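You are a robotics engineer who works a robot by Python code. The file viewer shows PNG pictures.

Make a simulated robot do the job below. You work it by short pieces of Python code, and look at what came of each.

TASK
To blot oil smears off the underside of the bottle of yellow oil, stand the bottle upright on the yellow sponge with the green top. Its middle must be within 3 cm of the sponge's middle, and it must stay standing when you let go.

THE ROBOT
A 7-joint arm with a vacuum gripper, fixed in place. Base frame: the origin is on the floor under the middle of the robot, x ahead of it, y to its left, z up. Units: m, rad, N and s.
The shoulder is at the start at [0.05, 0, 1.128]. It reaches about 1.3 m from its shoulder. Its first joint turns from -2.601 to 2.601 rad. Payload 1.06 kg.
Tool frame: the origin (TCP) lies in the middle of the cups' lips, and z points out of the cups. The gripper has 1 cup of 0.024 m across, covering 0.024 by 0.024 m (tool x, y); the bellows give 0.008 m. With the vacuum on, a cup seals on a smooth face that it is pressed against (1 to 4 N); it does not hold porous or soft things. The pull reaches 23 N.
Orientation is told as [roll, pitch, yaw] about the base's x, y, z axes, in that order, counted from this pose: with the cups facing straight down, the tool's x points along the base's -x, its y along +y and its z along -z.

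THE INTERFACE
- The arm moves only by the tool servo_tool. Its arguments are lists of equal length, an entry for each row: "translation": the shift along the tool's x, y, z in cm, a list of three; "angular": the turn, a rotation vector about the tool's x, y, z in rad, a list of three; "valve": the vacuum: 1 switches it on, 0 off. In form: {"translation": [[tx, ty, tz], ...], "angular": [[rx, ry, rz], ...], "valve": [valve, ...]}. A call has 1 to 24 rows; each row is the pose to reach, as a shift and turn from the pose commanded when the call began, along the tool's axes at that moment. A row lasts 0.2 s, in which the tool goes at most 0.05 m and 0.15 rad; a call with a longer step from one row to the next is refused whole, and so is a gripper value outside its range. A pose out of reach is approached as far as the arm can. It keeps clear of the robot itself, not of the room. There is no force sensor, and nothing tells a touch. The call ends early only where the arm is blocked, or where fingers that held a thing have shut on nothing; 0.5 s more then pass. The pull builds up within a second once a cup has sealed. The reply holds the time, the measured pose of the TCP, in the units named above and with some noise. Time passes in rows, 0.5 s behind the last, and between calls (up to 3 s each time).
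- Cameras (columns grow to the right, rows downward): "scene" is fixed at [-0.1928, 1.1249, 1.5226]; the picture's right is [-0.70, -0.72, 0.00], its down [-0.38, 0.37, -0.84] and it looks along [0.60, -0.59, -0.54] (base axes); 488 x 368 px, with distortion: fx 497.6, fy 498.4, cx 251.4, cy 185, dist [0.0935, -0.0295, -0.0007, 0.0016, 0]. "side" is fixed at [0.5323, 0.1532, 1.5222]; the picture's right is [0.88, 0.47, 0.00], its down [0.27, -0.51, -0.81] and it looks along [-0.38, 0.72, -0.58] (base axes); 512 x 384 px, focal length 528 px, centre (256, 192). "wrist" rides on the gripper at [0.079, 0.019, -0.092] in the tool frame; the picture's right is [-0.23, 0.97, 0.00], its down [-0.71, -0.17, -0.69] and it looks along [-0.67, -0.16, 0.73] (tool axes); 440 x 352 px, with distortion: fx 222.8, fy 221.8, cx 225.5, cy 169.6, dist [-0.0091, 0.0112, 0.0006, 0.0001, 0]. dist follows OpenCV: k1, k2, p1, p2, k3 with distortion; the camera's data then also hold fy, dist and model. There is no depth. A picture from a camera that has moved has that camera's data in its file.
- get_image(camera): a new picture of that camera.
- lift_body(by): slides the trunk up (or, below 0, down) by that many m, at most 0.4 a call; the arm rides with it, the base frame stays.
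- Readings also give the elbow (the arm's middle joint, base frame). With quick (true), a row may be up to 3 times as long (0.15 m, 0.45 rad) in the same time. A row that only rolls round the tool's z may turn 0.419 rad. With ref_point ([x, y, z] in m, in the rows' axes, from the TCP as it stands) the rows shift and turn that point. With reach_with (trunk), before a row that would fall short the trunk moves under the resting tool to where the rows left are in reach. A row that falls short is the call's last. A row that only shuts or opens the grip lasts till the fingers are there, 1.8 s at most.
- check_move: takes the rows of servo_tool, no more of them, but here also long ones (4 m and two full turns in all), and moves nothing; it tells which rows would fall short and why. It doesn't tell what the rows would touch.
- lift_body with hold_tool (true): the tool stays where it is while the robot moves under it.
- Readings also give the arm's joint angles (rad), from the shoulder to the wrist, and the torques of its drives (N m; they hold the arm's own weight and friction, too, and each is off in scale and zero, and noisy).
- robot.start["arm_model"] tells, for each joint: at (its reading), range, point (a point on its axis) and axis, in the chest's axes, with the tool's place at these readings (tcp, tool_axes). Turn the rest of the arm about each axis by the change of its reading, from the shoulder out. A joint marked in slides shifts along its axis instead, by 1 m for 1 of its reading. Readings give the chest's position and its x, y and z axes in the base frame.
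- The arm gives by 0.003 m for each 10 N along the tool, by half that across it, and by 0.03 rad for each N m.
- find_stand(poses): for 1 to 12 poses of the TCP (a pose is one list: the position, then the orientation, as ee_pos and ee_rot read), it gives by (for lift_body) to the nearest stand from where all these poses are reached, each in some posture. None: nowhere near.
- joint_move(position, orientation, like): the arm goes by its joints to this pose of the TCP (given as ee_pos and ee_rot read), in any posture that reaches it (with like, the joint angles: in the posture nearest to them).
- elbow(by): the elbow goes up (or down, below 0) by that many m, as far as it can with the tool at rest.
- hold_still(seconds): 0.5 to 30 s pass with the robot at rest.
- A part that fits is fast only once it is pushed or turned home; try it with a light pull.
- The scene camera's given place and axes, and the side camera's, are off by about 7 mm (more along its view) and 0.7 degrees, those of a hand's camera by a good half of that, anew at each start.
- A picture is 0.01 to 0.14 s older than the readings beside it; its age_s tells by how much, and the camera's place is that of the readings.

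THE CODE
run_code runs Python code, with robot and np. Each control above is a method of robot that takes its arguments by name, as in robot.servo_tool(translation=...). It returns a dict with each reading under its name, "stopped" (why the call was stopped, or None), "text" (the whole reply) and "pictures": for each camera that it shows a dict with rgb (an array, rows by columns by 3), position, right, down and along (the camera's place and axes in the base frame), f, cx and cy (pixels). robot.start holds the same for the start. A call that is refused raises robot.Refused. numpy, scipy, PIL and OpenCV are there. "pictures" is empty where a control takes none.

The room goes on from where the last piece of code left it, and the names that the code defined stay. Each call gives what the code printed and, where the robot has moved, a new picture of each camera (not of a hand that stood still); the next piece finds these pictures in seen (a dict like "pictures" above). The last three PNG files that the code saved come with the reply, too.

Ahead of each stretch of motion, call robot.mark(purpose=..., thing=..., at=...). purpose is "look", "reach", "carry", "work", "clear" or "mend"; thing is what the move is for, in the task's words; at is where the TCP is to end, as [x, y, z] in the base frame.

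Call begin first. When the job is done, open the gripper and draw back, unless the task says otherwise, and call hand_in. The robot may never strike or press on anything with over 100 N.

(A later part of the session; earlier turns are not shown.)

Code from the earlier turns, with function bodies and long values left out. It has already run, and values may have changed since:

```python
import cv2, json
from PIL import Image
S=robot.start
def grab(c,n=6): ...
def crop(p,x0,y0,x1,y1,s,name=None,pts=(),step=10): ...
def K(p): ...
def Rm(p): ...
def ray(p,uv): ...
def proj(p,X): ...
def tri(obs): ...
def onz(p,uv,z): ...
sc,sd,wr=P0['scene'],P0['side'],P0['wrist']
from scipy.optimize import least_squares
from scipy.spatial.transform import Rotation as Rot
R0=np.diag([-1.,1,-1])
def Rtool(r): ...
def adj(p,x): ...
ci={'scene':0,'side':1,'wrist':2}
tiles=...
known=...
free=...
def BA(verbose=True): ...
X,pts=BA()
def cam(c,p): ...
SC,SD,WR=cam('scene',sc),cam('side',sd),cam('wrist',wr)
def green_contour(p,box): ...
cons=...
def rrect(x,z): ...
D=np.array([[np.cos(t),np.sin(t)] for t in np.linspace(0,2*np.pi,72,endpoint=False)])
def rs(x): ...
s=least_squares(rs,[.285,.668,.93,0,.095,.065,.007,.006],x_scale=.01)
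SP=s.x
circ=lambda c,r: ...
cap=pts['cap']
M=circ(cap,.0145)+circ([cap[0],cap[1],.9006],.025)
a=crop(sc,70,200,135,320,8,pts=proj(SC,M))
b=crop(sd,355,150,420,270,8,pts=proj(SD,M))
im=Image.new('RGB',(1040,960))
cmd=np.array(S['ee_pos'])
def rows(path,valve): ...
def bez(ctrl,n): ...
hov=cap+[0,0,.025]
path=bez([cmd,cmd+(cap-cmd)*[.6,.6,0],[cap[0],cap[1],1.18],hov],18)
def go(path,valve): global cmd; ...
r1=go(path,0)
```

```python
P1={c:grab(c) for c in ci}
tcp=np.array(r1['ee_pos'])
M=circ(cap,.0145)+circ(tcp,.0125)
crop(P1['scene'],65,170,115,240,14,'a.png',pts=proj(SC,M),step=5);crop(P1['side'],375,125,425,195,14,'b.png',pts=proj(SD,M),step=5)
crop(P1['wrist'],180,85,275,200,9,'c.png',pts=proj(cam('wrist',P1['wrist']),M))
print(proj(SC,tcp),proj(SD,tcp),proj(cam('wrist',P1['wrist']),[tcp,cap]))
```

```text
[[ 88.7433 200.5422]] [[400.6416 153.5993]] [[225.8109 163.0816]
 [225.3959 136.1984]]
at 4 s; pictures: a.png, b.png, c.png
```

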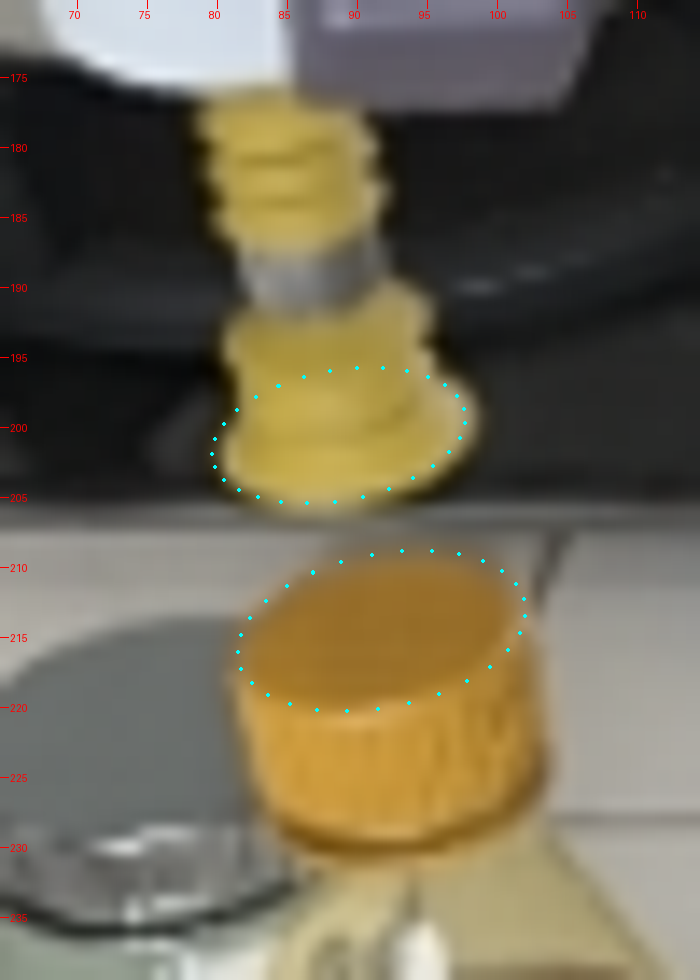

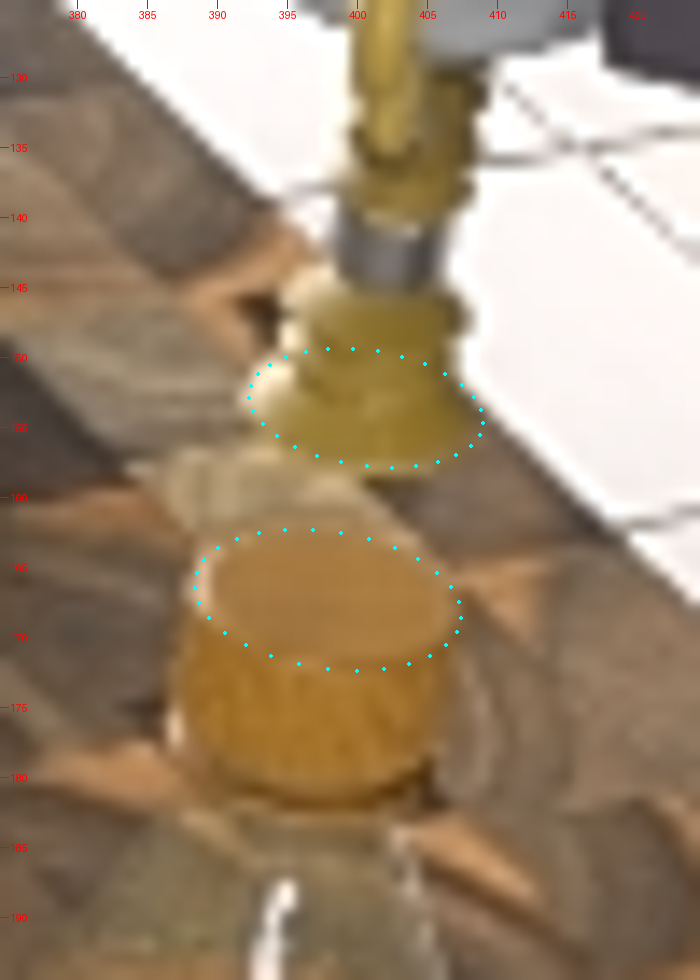

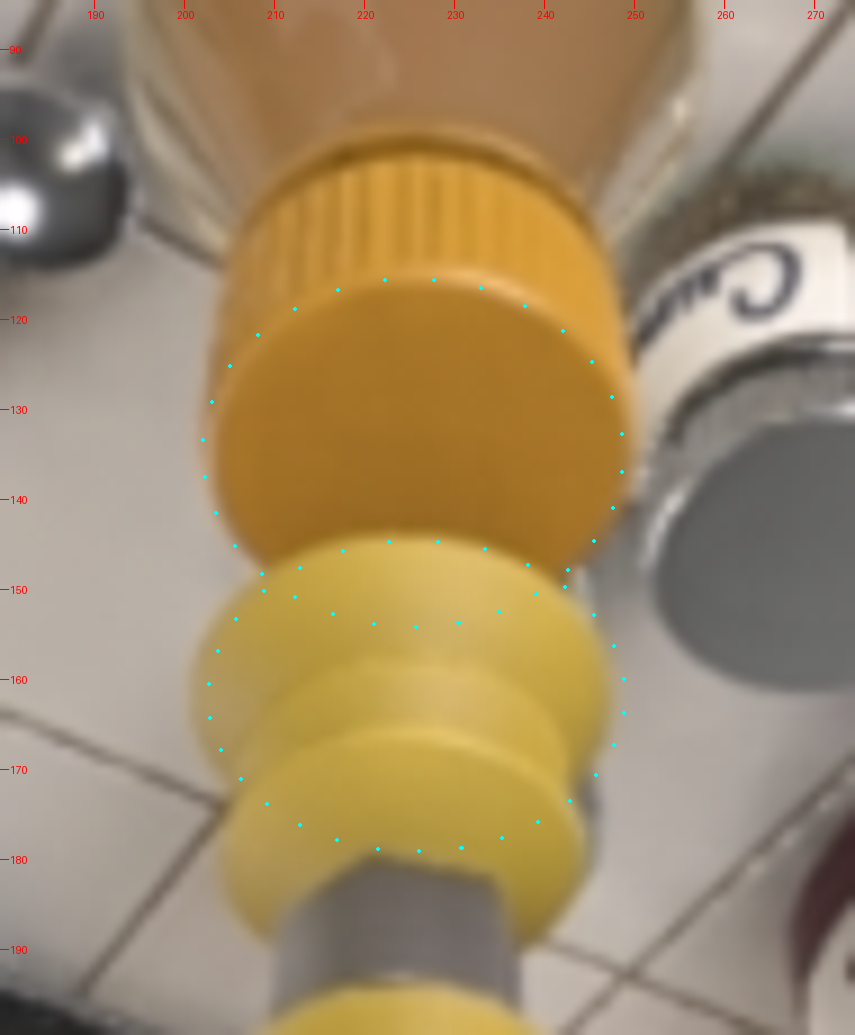

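```python
grasp=np.array([cap[0]+.0001,cap[1]+.0008,cap[2]-.004])
robot.mark(purpose='reach',thing='bottle of yellow oil',at=grasp.tolist())
zs=[1.094,1.086,1.080,1.0765,1.074,grasp[2]]
r2=go([[grasp[0],grasp[1],z] for z in zs],[0,0,0,0,1,1])
P2={c:grab(c,4) for c in ci}
a=crop(P2['scene'],60,170,140,320,6);b=crop(P2['side'],355,120,435,270,6)
im=Image.new('RGB',(960,900)); im.paste(a,(0,0)); im.paste(b,(480,0)); im.save('a.png')
crop(P2['wrist'],170,85,285,240,6,'c.png')
print(robot.get_image(camera='wrist')['text'])
```

```text
time_s: 5.6
ee_pos: [0.4104, 0.8705, 1.0759]
ee_rot: [0.001, 0.001, 0.001]
joint angles: [-1.178, 1.719, 0.236, 0.236, 0.0, -1.717, 1.178]
joint torques: [-1.85, 0.18, 1.48, -2.76, 0.29, -0.02, 0.01]
elbow: [0.3718, 0.7778, 1.254]
joints allow a turn about the tool's z of: [1.745, -4.189]
trunk travel left (down, up): [-0.623, 0.087]
chest position: [-0.0009, -0.0002, 1.1278]
chest axes: [[1.0, 0.0, 0.0002], [0.0, 1.0, 0.0003], [-0.0002, -0.0003, 1.0]]
taken
at 6 s; pictures: scene, wrist, side, a.png, c.png
```

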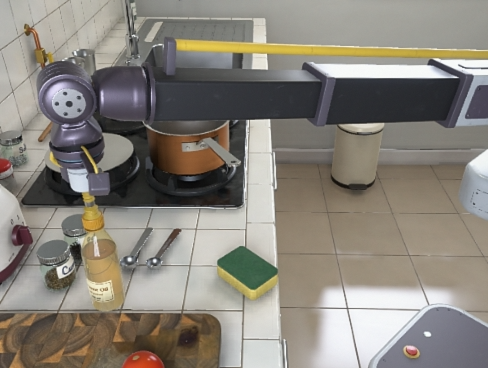

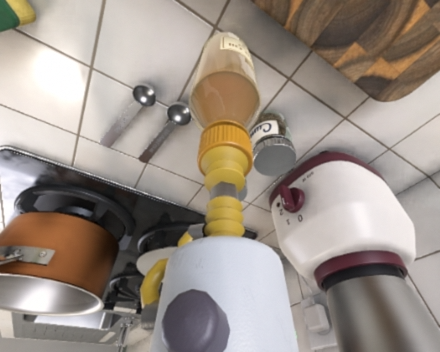

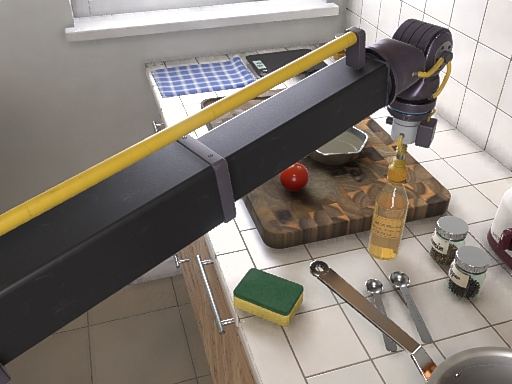

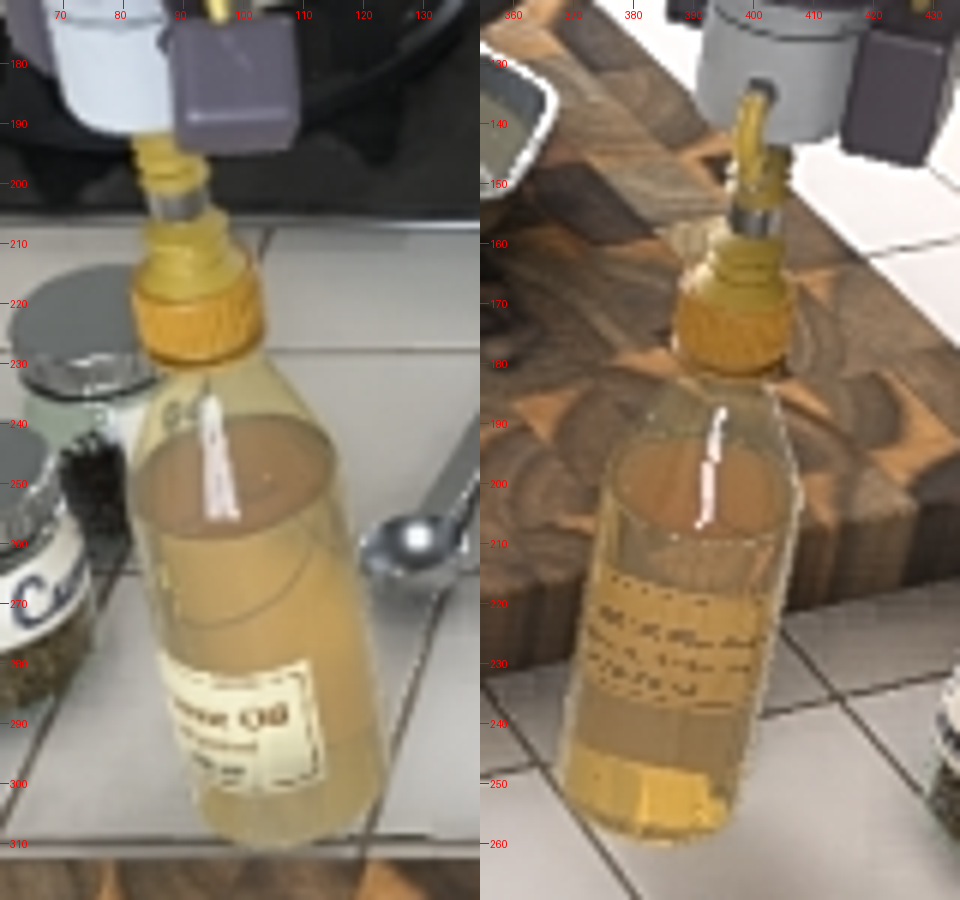

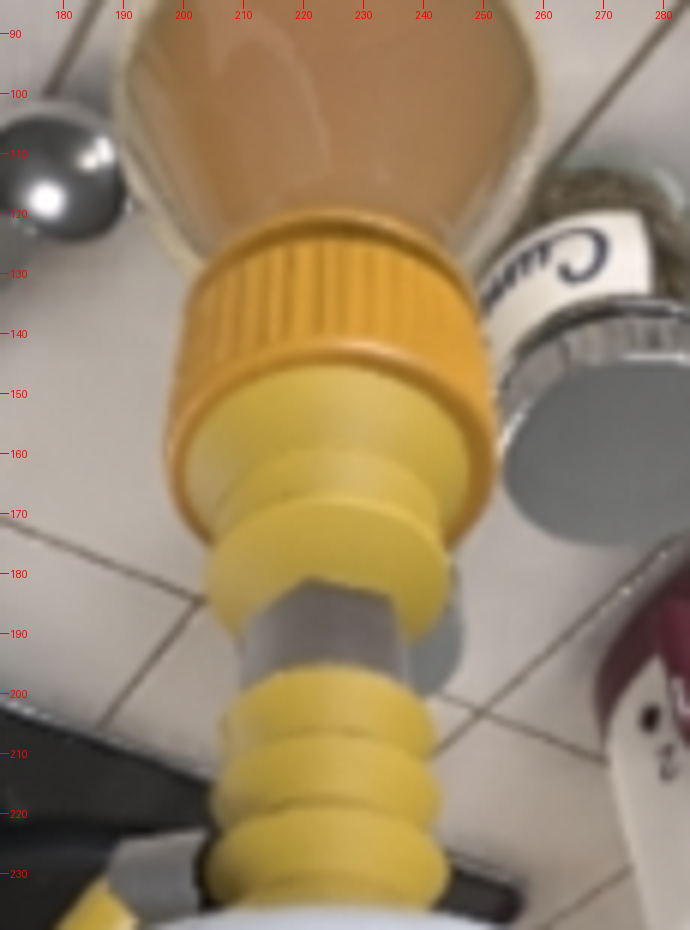

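```python
place=np.array([SP[0],SP[1],1.0759+SP[2]-.9006])
robot.mark(purpose='carry',thing='bottle of yellow oil',at=place.tolist())
zs=[1.076,1.081,1.090,1.102,1.114,1.123,1.127]
r3=go([[grasp[0],grasp[1],z] for z in zs],1)
P3={c:grab(c,4) for c in ci}
t=np.array(r3['ee_pos']);M=circ(t,.0145)+circ(t-[0,0,.1755],.025)
a=crop(P3['scene'],60,160,140,320,6,pts=proj(SC,M));b=crop(P3['side'],355,110,435,270,6,pts=proj(SD,M))
im=Image.new('RGB',(960,960)); im.paste(a,(0,0)); im.paste(b,(480,0)); im.save('a.png')
a=crop(P2['wrist'],170,15,285,240,4);b=crop(P3['wrist'],170,15,285,240,4)
im=Image.new('RGB',(920,900)); im.paste(a,(0,0)); im.paste(b,(460,0)); im.save('c.png')
```

```text
time_s: 7.6
ee_pos: [0.4098, 0.8709, 1.1271]
ee_rot: [-0.001, 0.001, 0.001]
joint angles: [-1.178, 1.772, 0.241, 0.241, 0.0, -1.773, 1.178]
joint torques: [-1.29, 8.89, 3.86, -1.13, 0.22, -0.06, 0.01]
elbow: [0.3712, 0.7825, 1.3027]
joints allow a turn about the tool's z of: [1.745, -4.189]
trunk travel left (down, up): [-0.623, 0.087]
chest position: [-0.0006, 0.0003, 1.1277]
chest axes: [[1.0, 0.0, -0.0001], [0.0, 1.0, -0.0002], [0.0001, 0.0002, 1.0]]
at 8 s; pictures: scene, wrist, side, a.png, c.png
```

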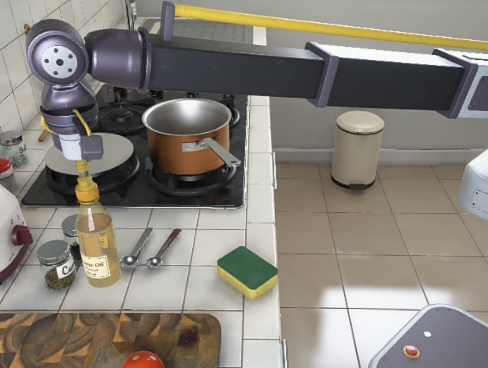

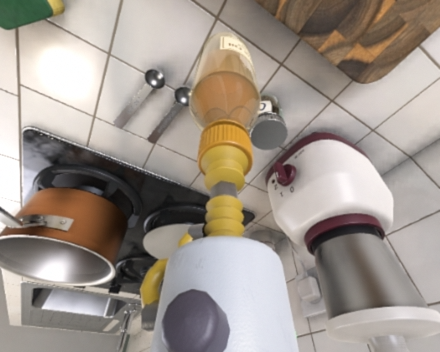

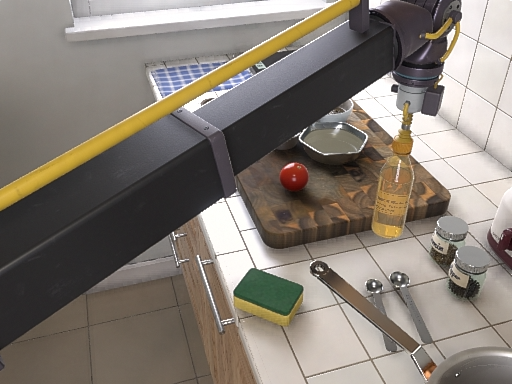

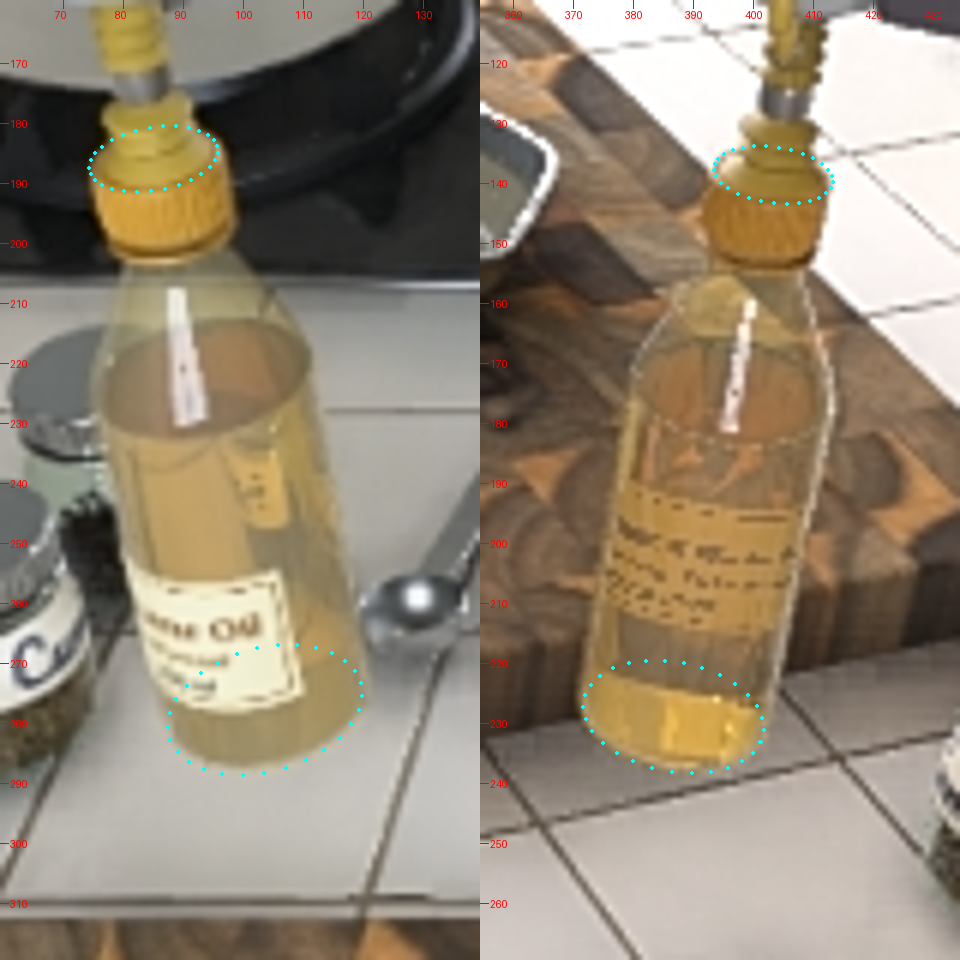

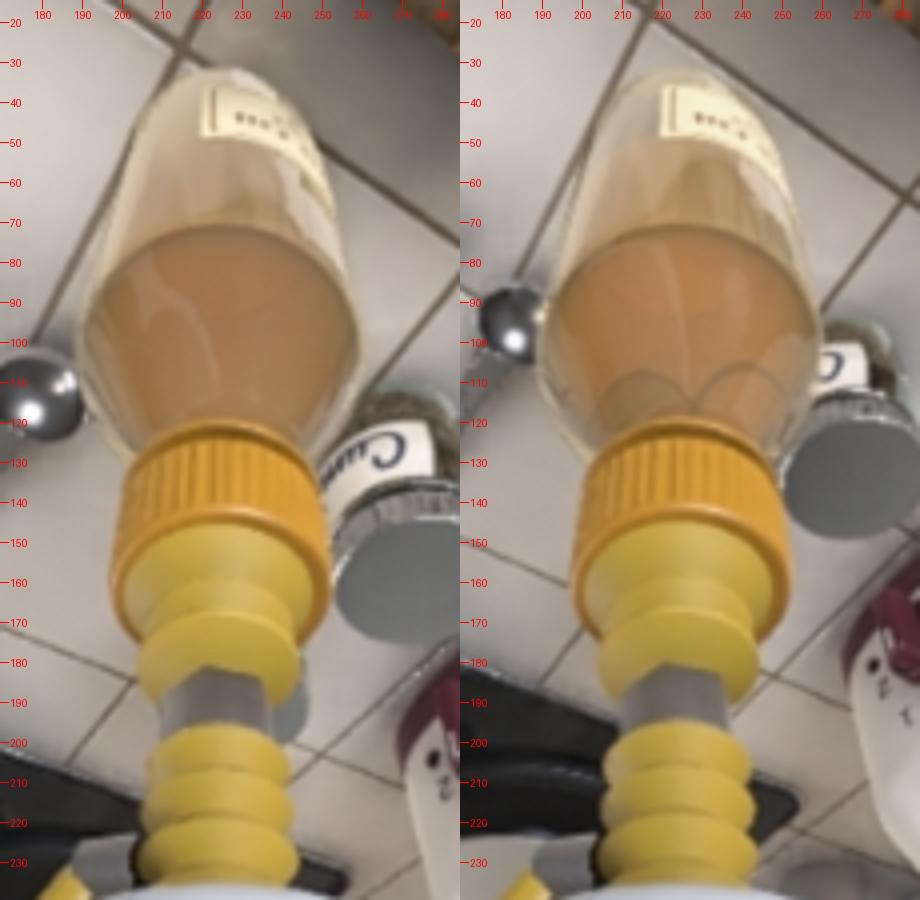

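```python
path=bez([cmd,cmd+(place-cmd)*[.15,.15,0]+[0,0,.02],[place[0],place[1],1.155],place+[0,0,.012]],16)
print(path)
c=robot.check_move(**rows(path,1))['text'];print(c)
assert 'every row is in reach' in c
r4=go(path,1)
P4={c:grab(c,4) for c in ci}
t=np.array(r4['ee_pos']);M=circ(t-[0,0,.1755],.025)+list(rrect(SP,SP[2]))
a=crop(P4['scene'],200,150,290,310,6,pts=proj(SC,M));b=crop(P4['side'],220,175,315,335,6,pts=proj(SD,M))
im=Image.new('RGB',(1110,960)); im.paste(a,(0,0)); im.paste(b,(540,0)); im.save('a.png')
crop(P4['wrist'],160,0,300,140,7,'c.png',pts=proj(cam('wrist',P4['wrist']),M))
```

```text
[[0.4085 0.8685 1.1283]
 [0.4047 0.8623 1.131 ]
 [0.3985 0.8523 1.1341]
 [0.3903 0.8392 1.1371]
 [0.3806 0.8235 1.1397]
 [0.3697 0.8059 1.1417]
 [0.3581 0.787  1.1432]
 [0.346  0.7675 1.1439]
 [0.3339 0.7479 1.1438]
 [0.3222 0.729  1.1428]
 [0.3113 0.7114 1.1409]
 [0.3016 0.6958 1.1378]
 [0.2937 0.6829 1.1335]
 [0.2881 0.6739 1.1276]
 [0.2857 0.6701 1.1214]
 [0.2855 0.6698 1.1186]]
every row is in reach
time_s: 11.2
ee_pos: [0.286, 0.6698, 1.1175]
ee_rot: [-0.001, 0.001, 0.001]
joint angles: [-1.232, 1.826, 0.126, 0.126, 0.0, -1.826, 1.232]
joint torques: [-1.09, 5.91, 4.88, -0.49, 0.24, -0.07, -0.04]
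elbow: [0.2512, 0.5776, 1.2892]
joints allow a turn about the tool's z of: [1.745, -4.189]
trunk travel left (down, up): [-0.623, 0.087]
chest position: [-0.0006, 0.0004, 1.1277]
chest axes: [[1.0, 0.0, -0.0001], [0.0, 1.0, -0.0003], [0.0001, 0.0003, 1.0]]
at 11 s; pictures: scene, wrist, side, a.png, c.png
```

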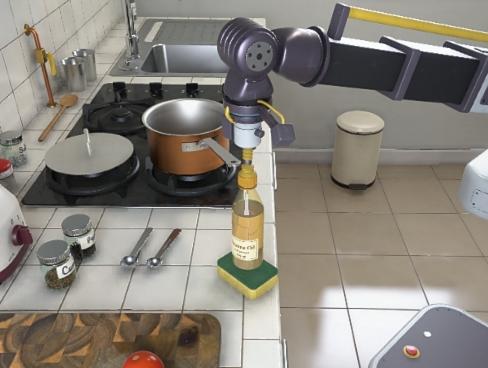

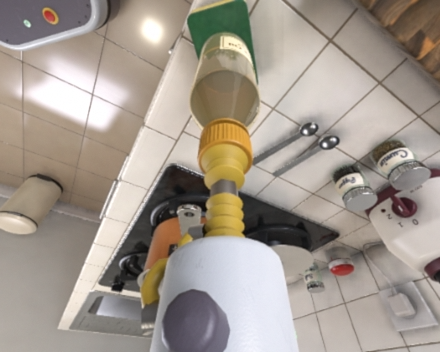

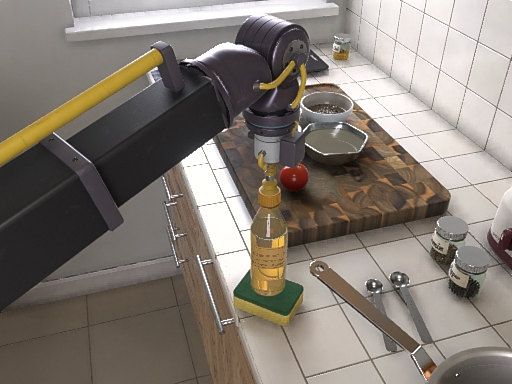

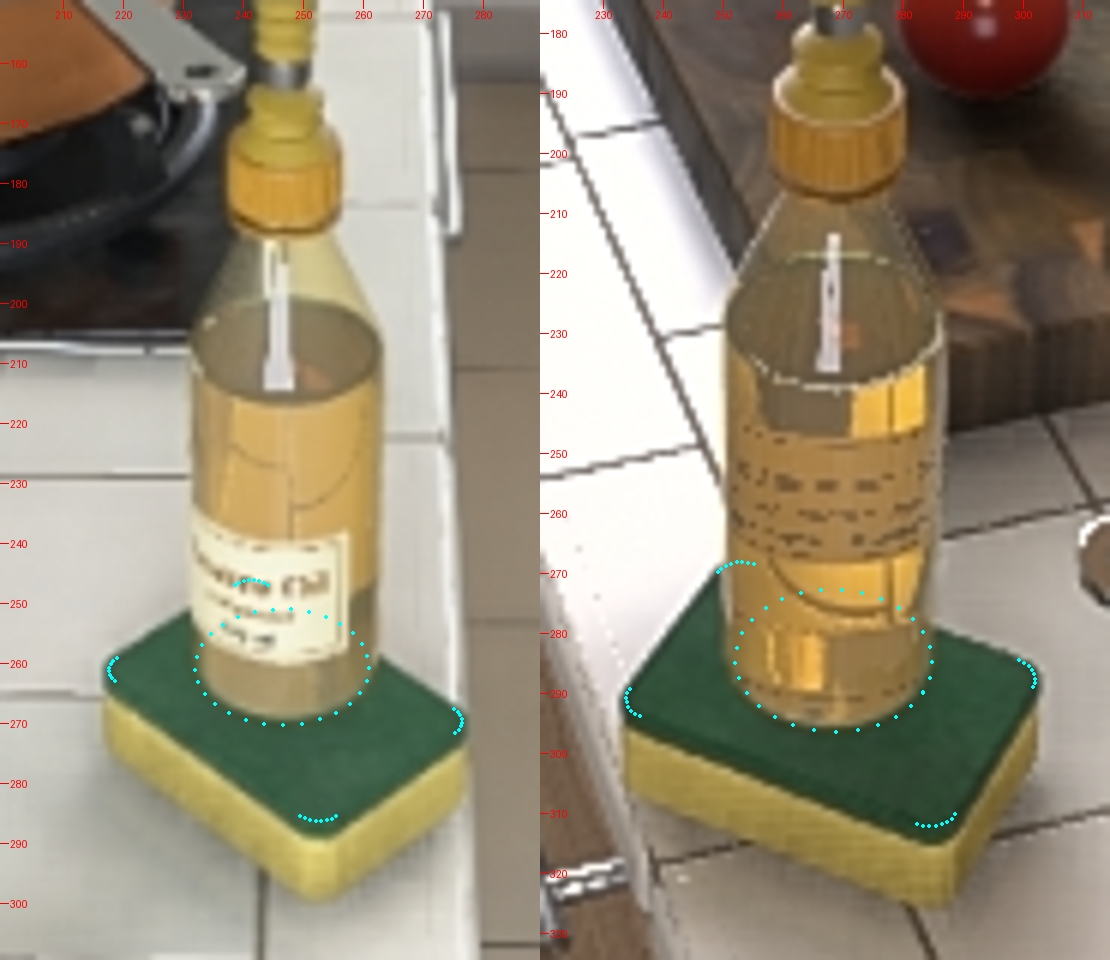

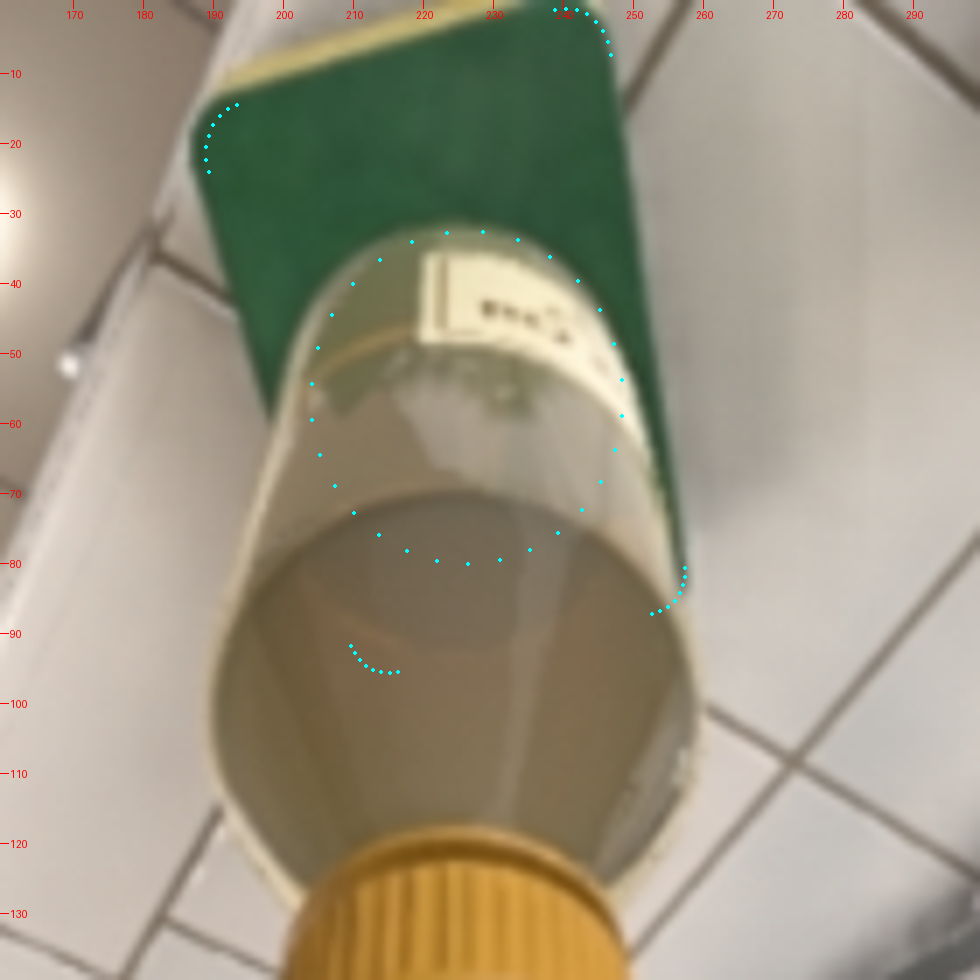

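```python
px,py=.2852,.6696
robot.mark(purpose='carry',thing='bottle of yellow oil',at=[px,py,1.1045])
r5=go([[px,py,z] for z in [1.115,1.1115,1.1085,1.106,1.1045]],1)
P5={c:grab(c,4) for c in ci}
t=np.array(r5['ee_pos']);M=circ(t-[0,0,.1755],.025)+list(rrect(SP,SP[2]))
a=crop(P5['scene'],200,150,290,310,6,pts=proj(SC,M));b=crop(P5['side'],220,175,315,335,6,pts=proj(SD,M))
im=Image.new('RGB',(1110,960)); im.paste(a,(0,0)); im.paste(b,(540,0)); im.save('a.png')
a=crop(P4['wrist'],170,0,285,240,4);b=crop(P5['wrist'],170,0,285,240,4)
im=Image.new('RGB',(920,960)); im.paste(a,(0,0)); im.paste(b,(460,0)); im.save('c.png')
```

```text
time_s: 12.5
ee_pos: [0.2862, 0.6694, 1.1064]
ee_rot: [0.001, 0.001, 0.001]
joint angles: [-1.232, 1.808, 0.126, 0.126, 0.0, -1.808, 1.232]
joint torques: [-1.89, 1.93, 3.09, -2.07, 0.27, 0.06, 0.02]
elbow: [0.254, 0.5777, 1.2763]
joints allow a turn about the tool's z of: [1.745, -4.189]
trunk travel left (down, up): [-0.623, 0.087]
chest position: [-0.0008, -0.0001, 1.1278]
chest axes: [[1.0, 0.0, 0.0001], [0.0, 1.0, 0.0002], [-0.0001, -0.0002, 1.0]]
at 13 s; pictures: scene, wrist, side, a.png, c.png
```

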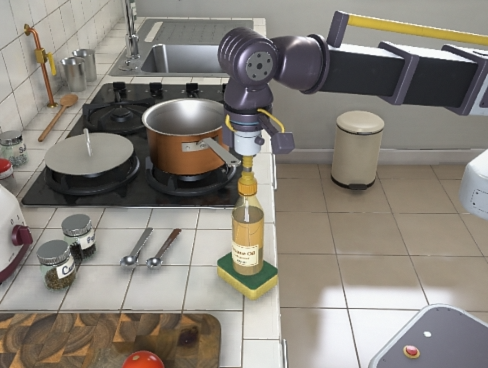

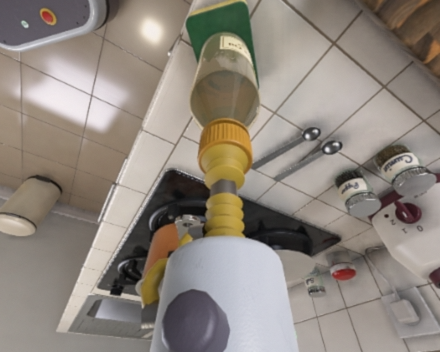

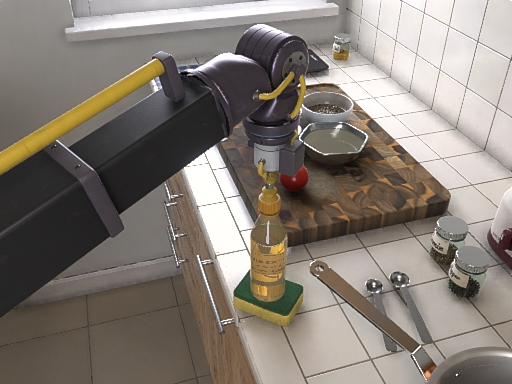

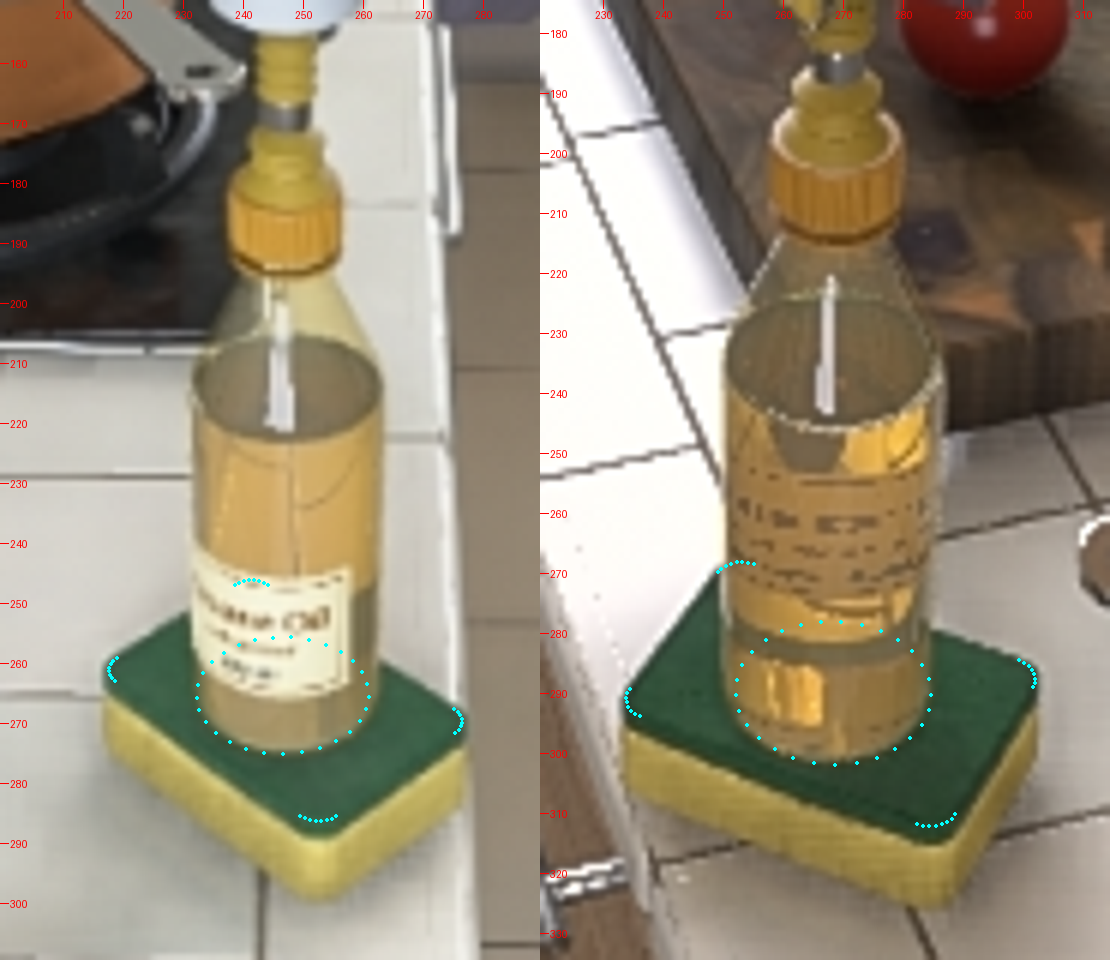

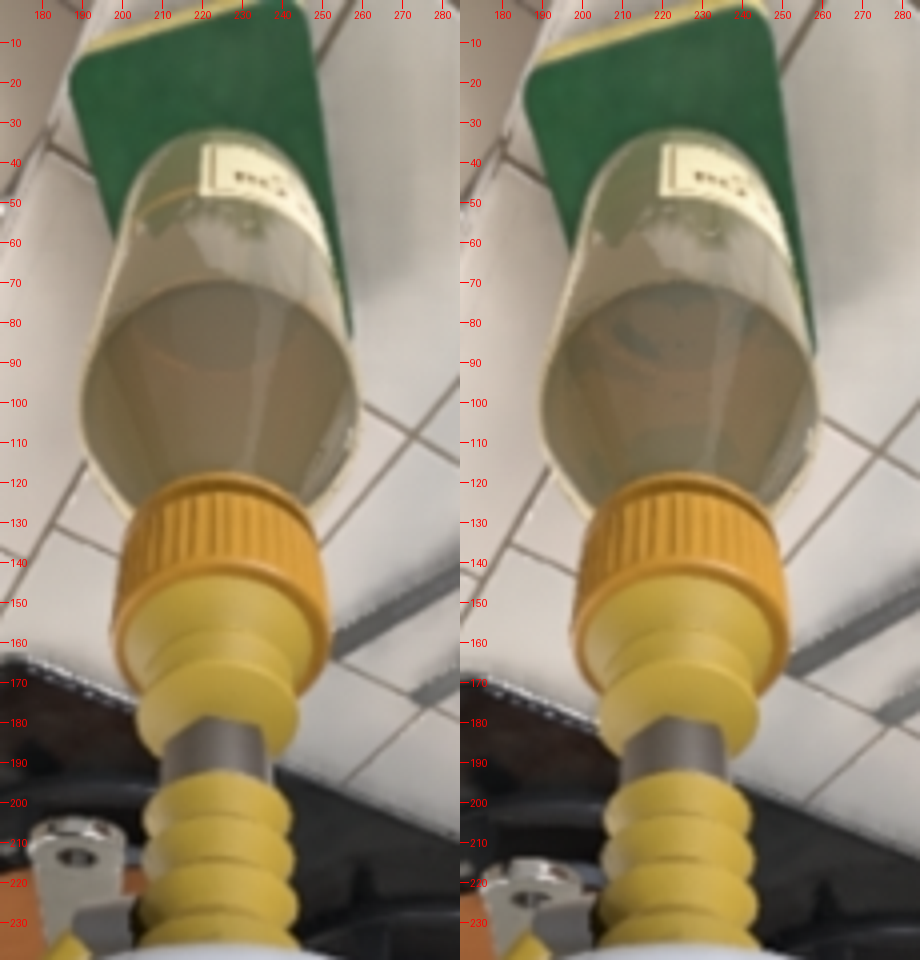

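```python
end=[px-.04,py-.02,1.22]
robot.mark(purpose='clear',thing='bottle of yellow oil',at=end)
path=[[px,py,z] for z in [1.1045,1.1045,1.1045,1.1045,1.106,1.109,1.116,1.130]]+[[px-.002,py-.001,1.152],[px-.010,py-.005,1.177],[px-.023,py-.0115,1.199],[px-.035,py-.0175,1.214],end]
c=robot.check_move(**rows(path,0))['text'];assert 'every row is in reach' in c,c
r6=go(path,0)
P6={c:grab(c,4) for c in ci}
M=circ([SP[0],SP[1],SP[2]+.1758],.0145)+circ(SP[:3],.025)+list(rrect(SP,SP[2]))
a=crop(P6['scene'],200,150,290,310,6,pts=proj(SC,M));b=crop(P6['side'],220,175,315,335,6,pts=proj(SD,M))
im=Image.new('RGB',(1110,960)); im.paste(a,(0,0)); im.paste(b,(540,0)); im.save('a.png')
```

```text
time_s: 16.0
ee_pos: [0.2461, 0.6496, 1.2199]
ee_rot: [0.001, -0.001, 0.001]
joint angles: [-1.279, 1.969, 0.127, 0.127, -0.002, -1.969, 1.278]
joint torques: [-1.85, 18.95, 14.81, 7.63, 0.33, -0.13, 0.03]
elbow: [0.2196, 0.5584, 1.3724]
joints allow a turn about the tool's z of: [1.745, -0.873]
trunk travel left (down, up): [-0.623, 0.087]
chest position: [-0.0007, 0.0002, 1.1277]
chest axes: [[1.0, 0.0, 0.0], [0.0, 1.0, -0.0001], [0.0, 0.0001, 1.0]]
at 16 s; pictures: scene, wrist, side, a.png
```

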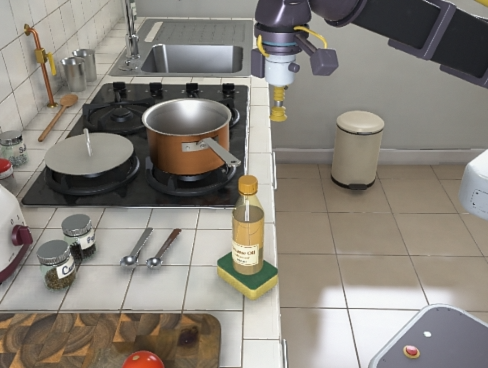

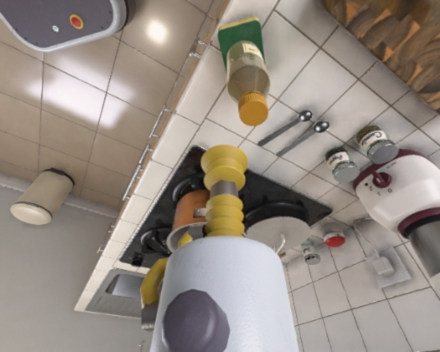

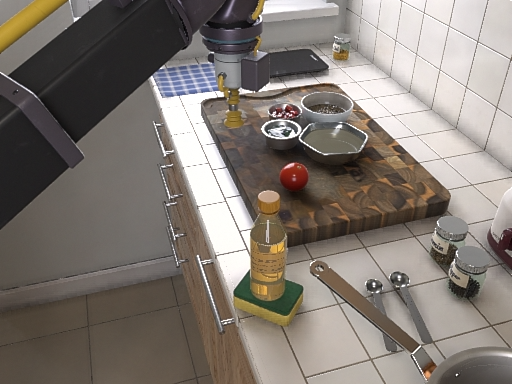

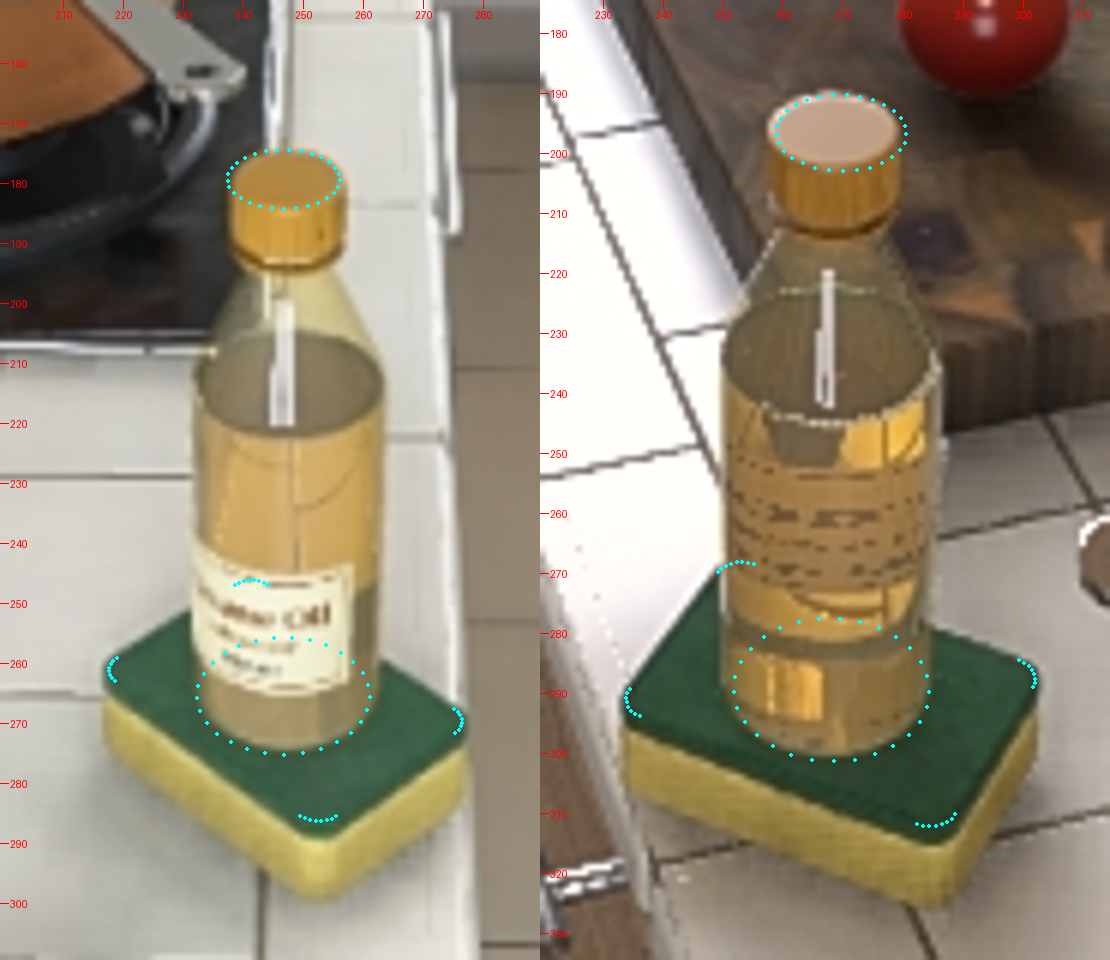

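```python
robot.hold_still(seconds=1.5)
P7={c:grab(c,4) for c in('scene','side')}
c,e=tri([(SC,(247.4,179.2)),(SD,(268.7,195.8))]);print(c,e,'offset mm',np.linalg.norm(c[:2]-SP[:2])*1000)
for k,(x0,y0,x1,y1) in {'scene':(228,170,268,280),'side':(245,185,292,305)}.items():
    g=lambda p:p[k]['rgb'][y0:y1,x0:x1].astype(float).mean(2)
    print(k,np.abs(g(P6)-g(P7)).mean())
```

```text
[0.2841 0.6698 1.108 ] [array([0., 0.]), array([ 0., -0.])] offset mm 1.4664059082244476
scene 0.39772727272727265
side 0.3964539007092199
at 17 s; pictures: scene, wrist, side
```

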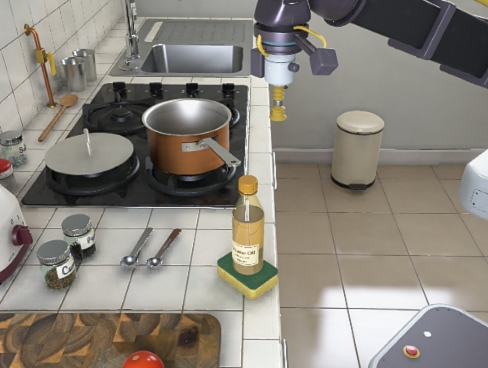

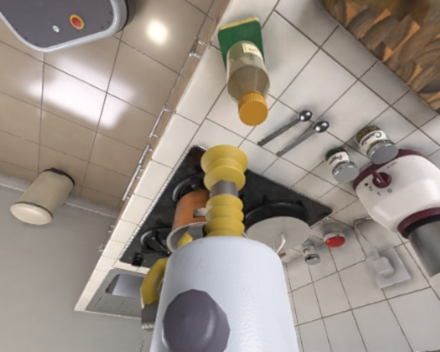

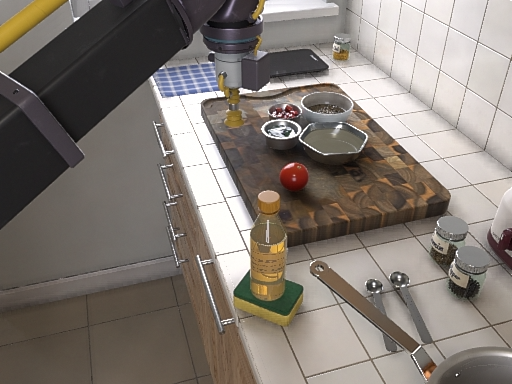

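Request:
hand_in()

```text
Handed in.
```

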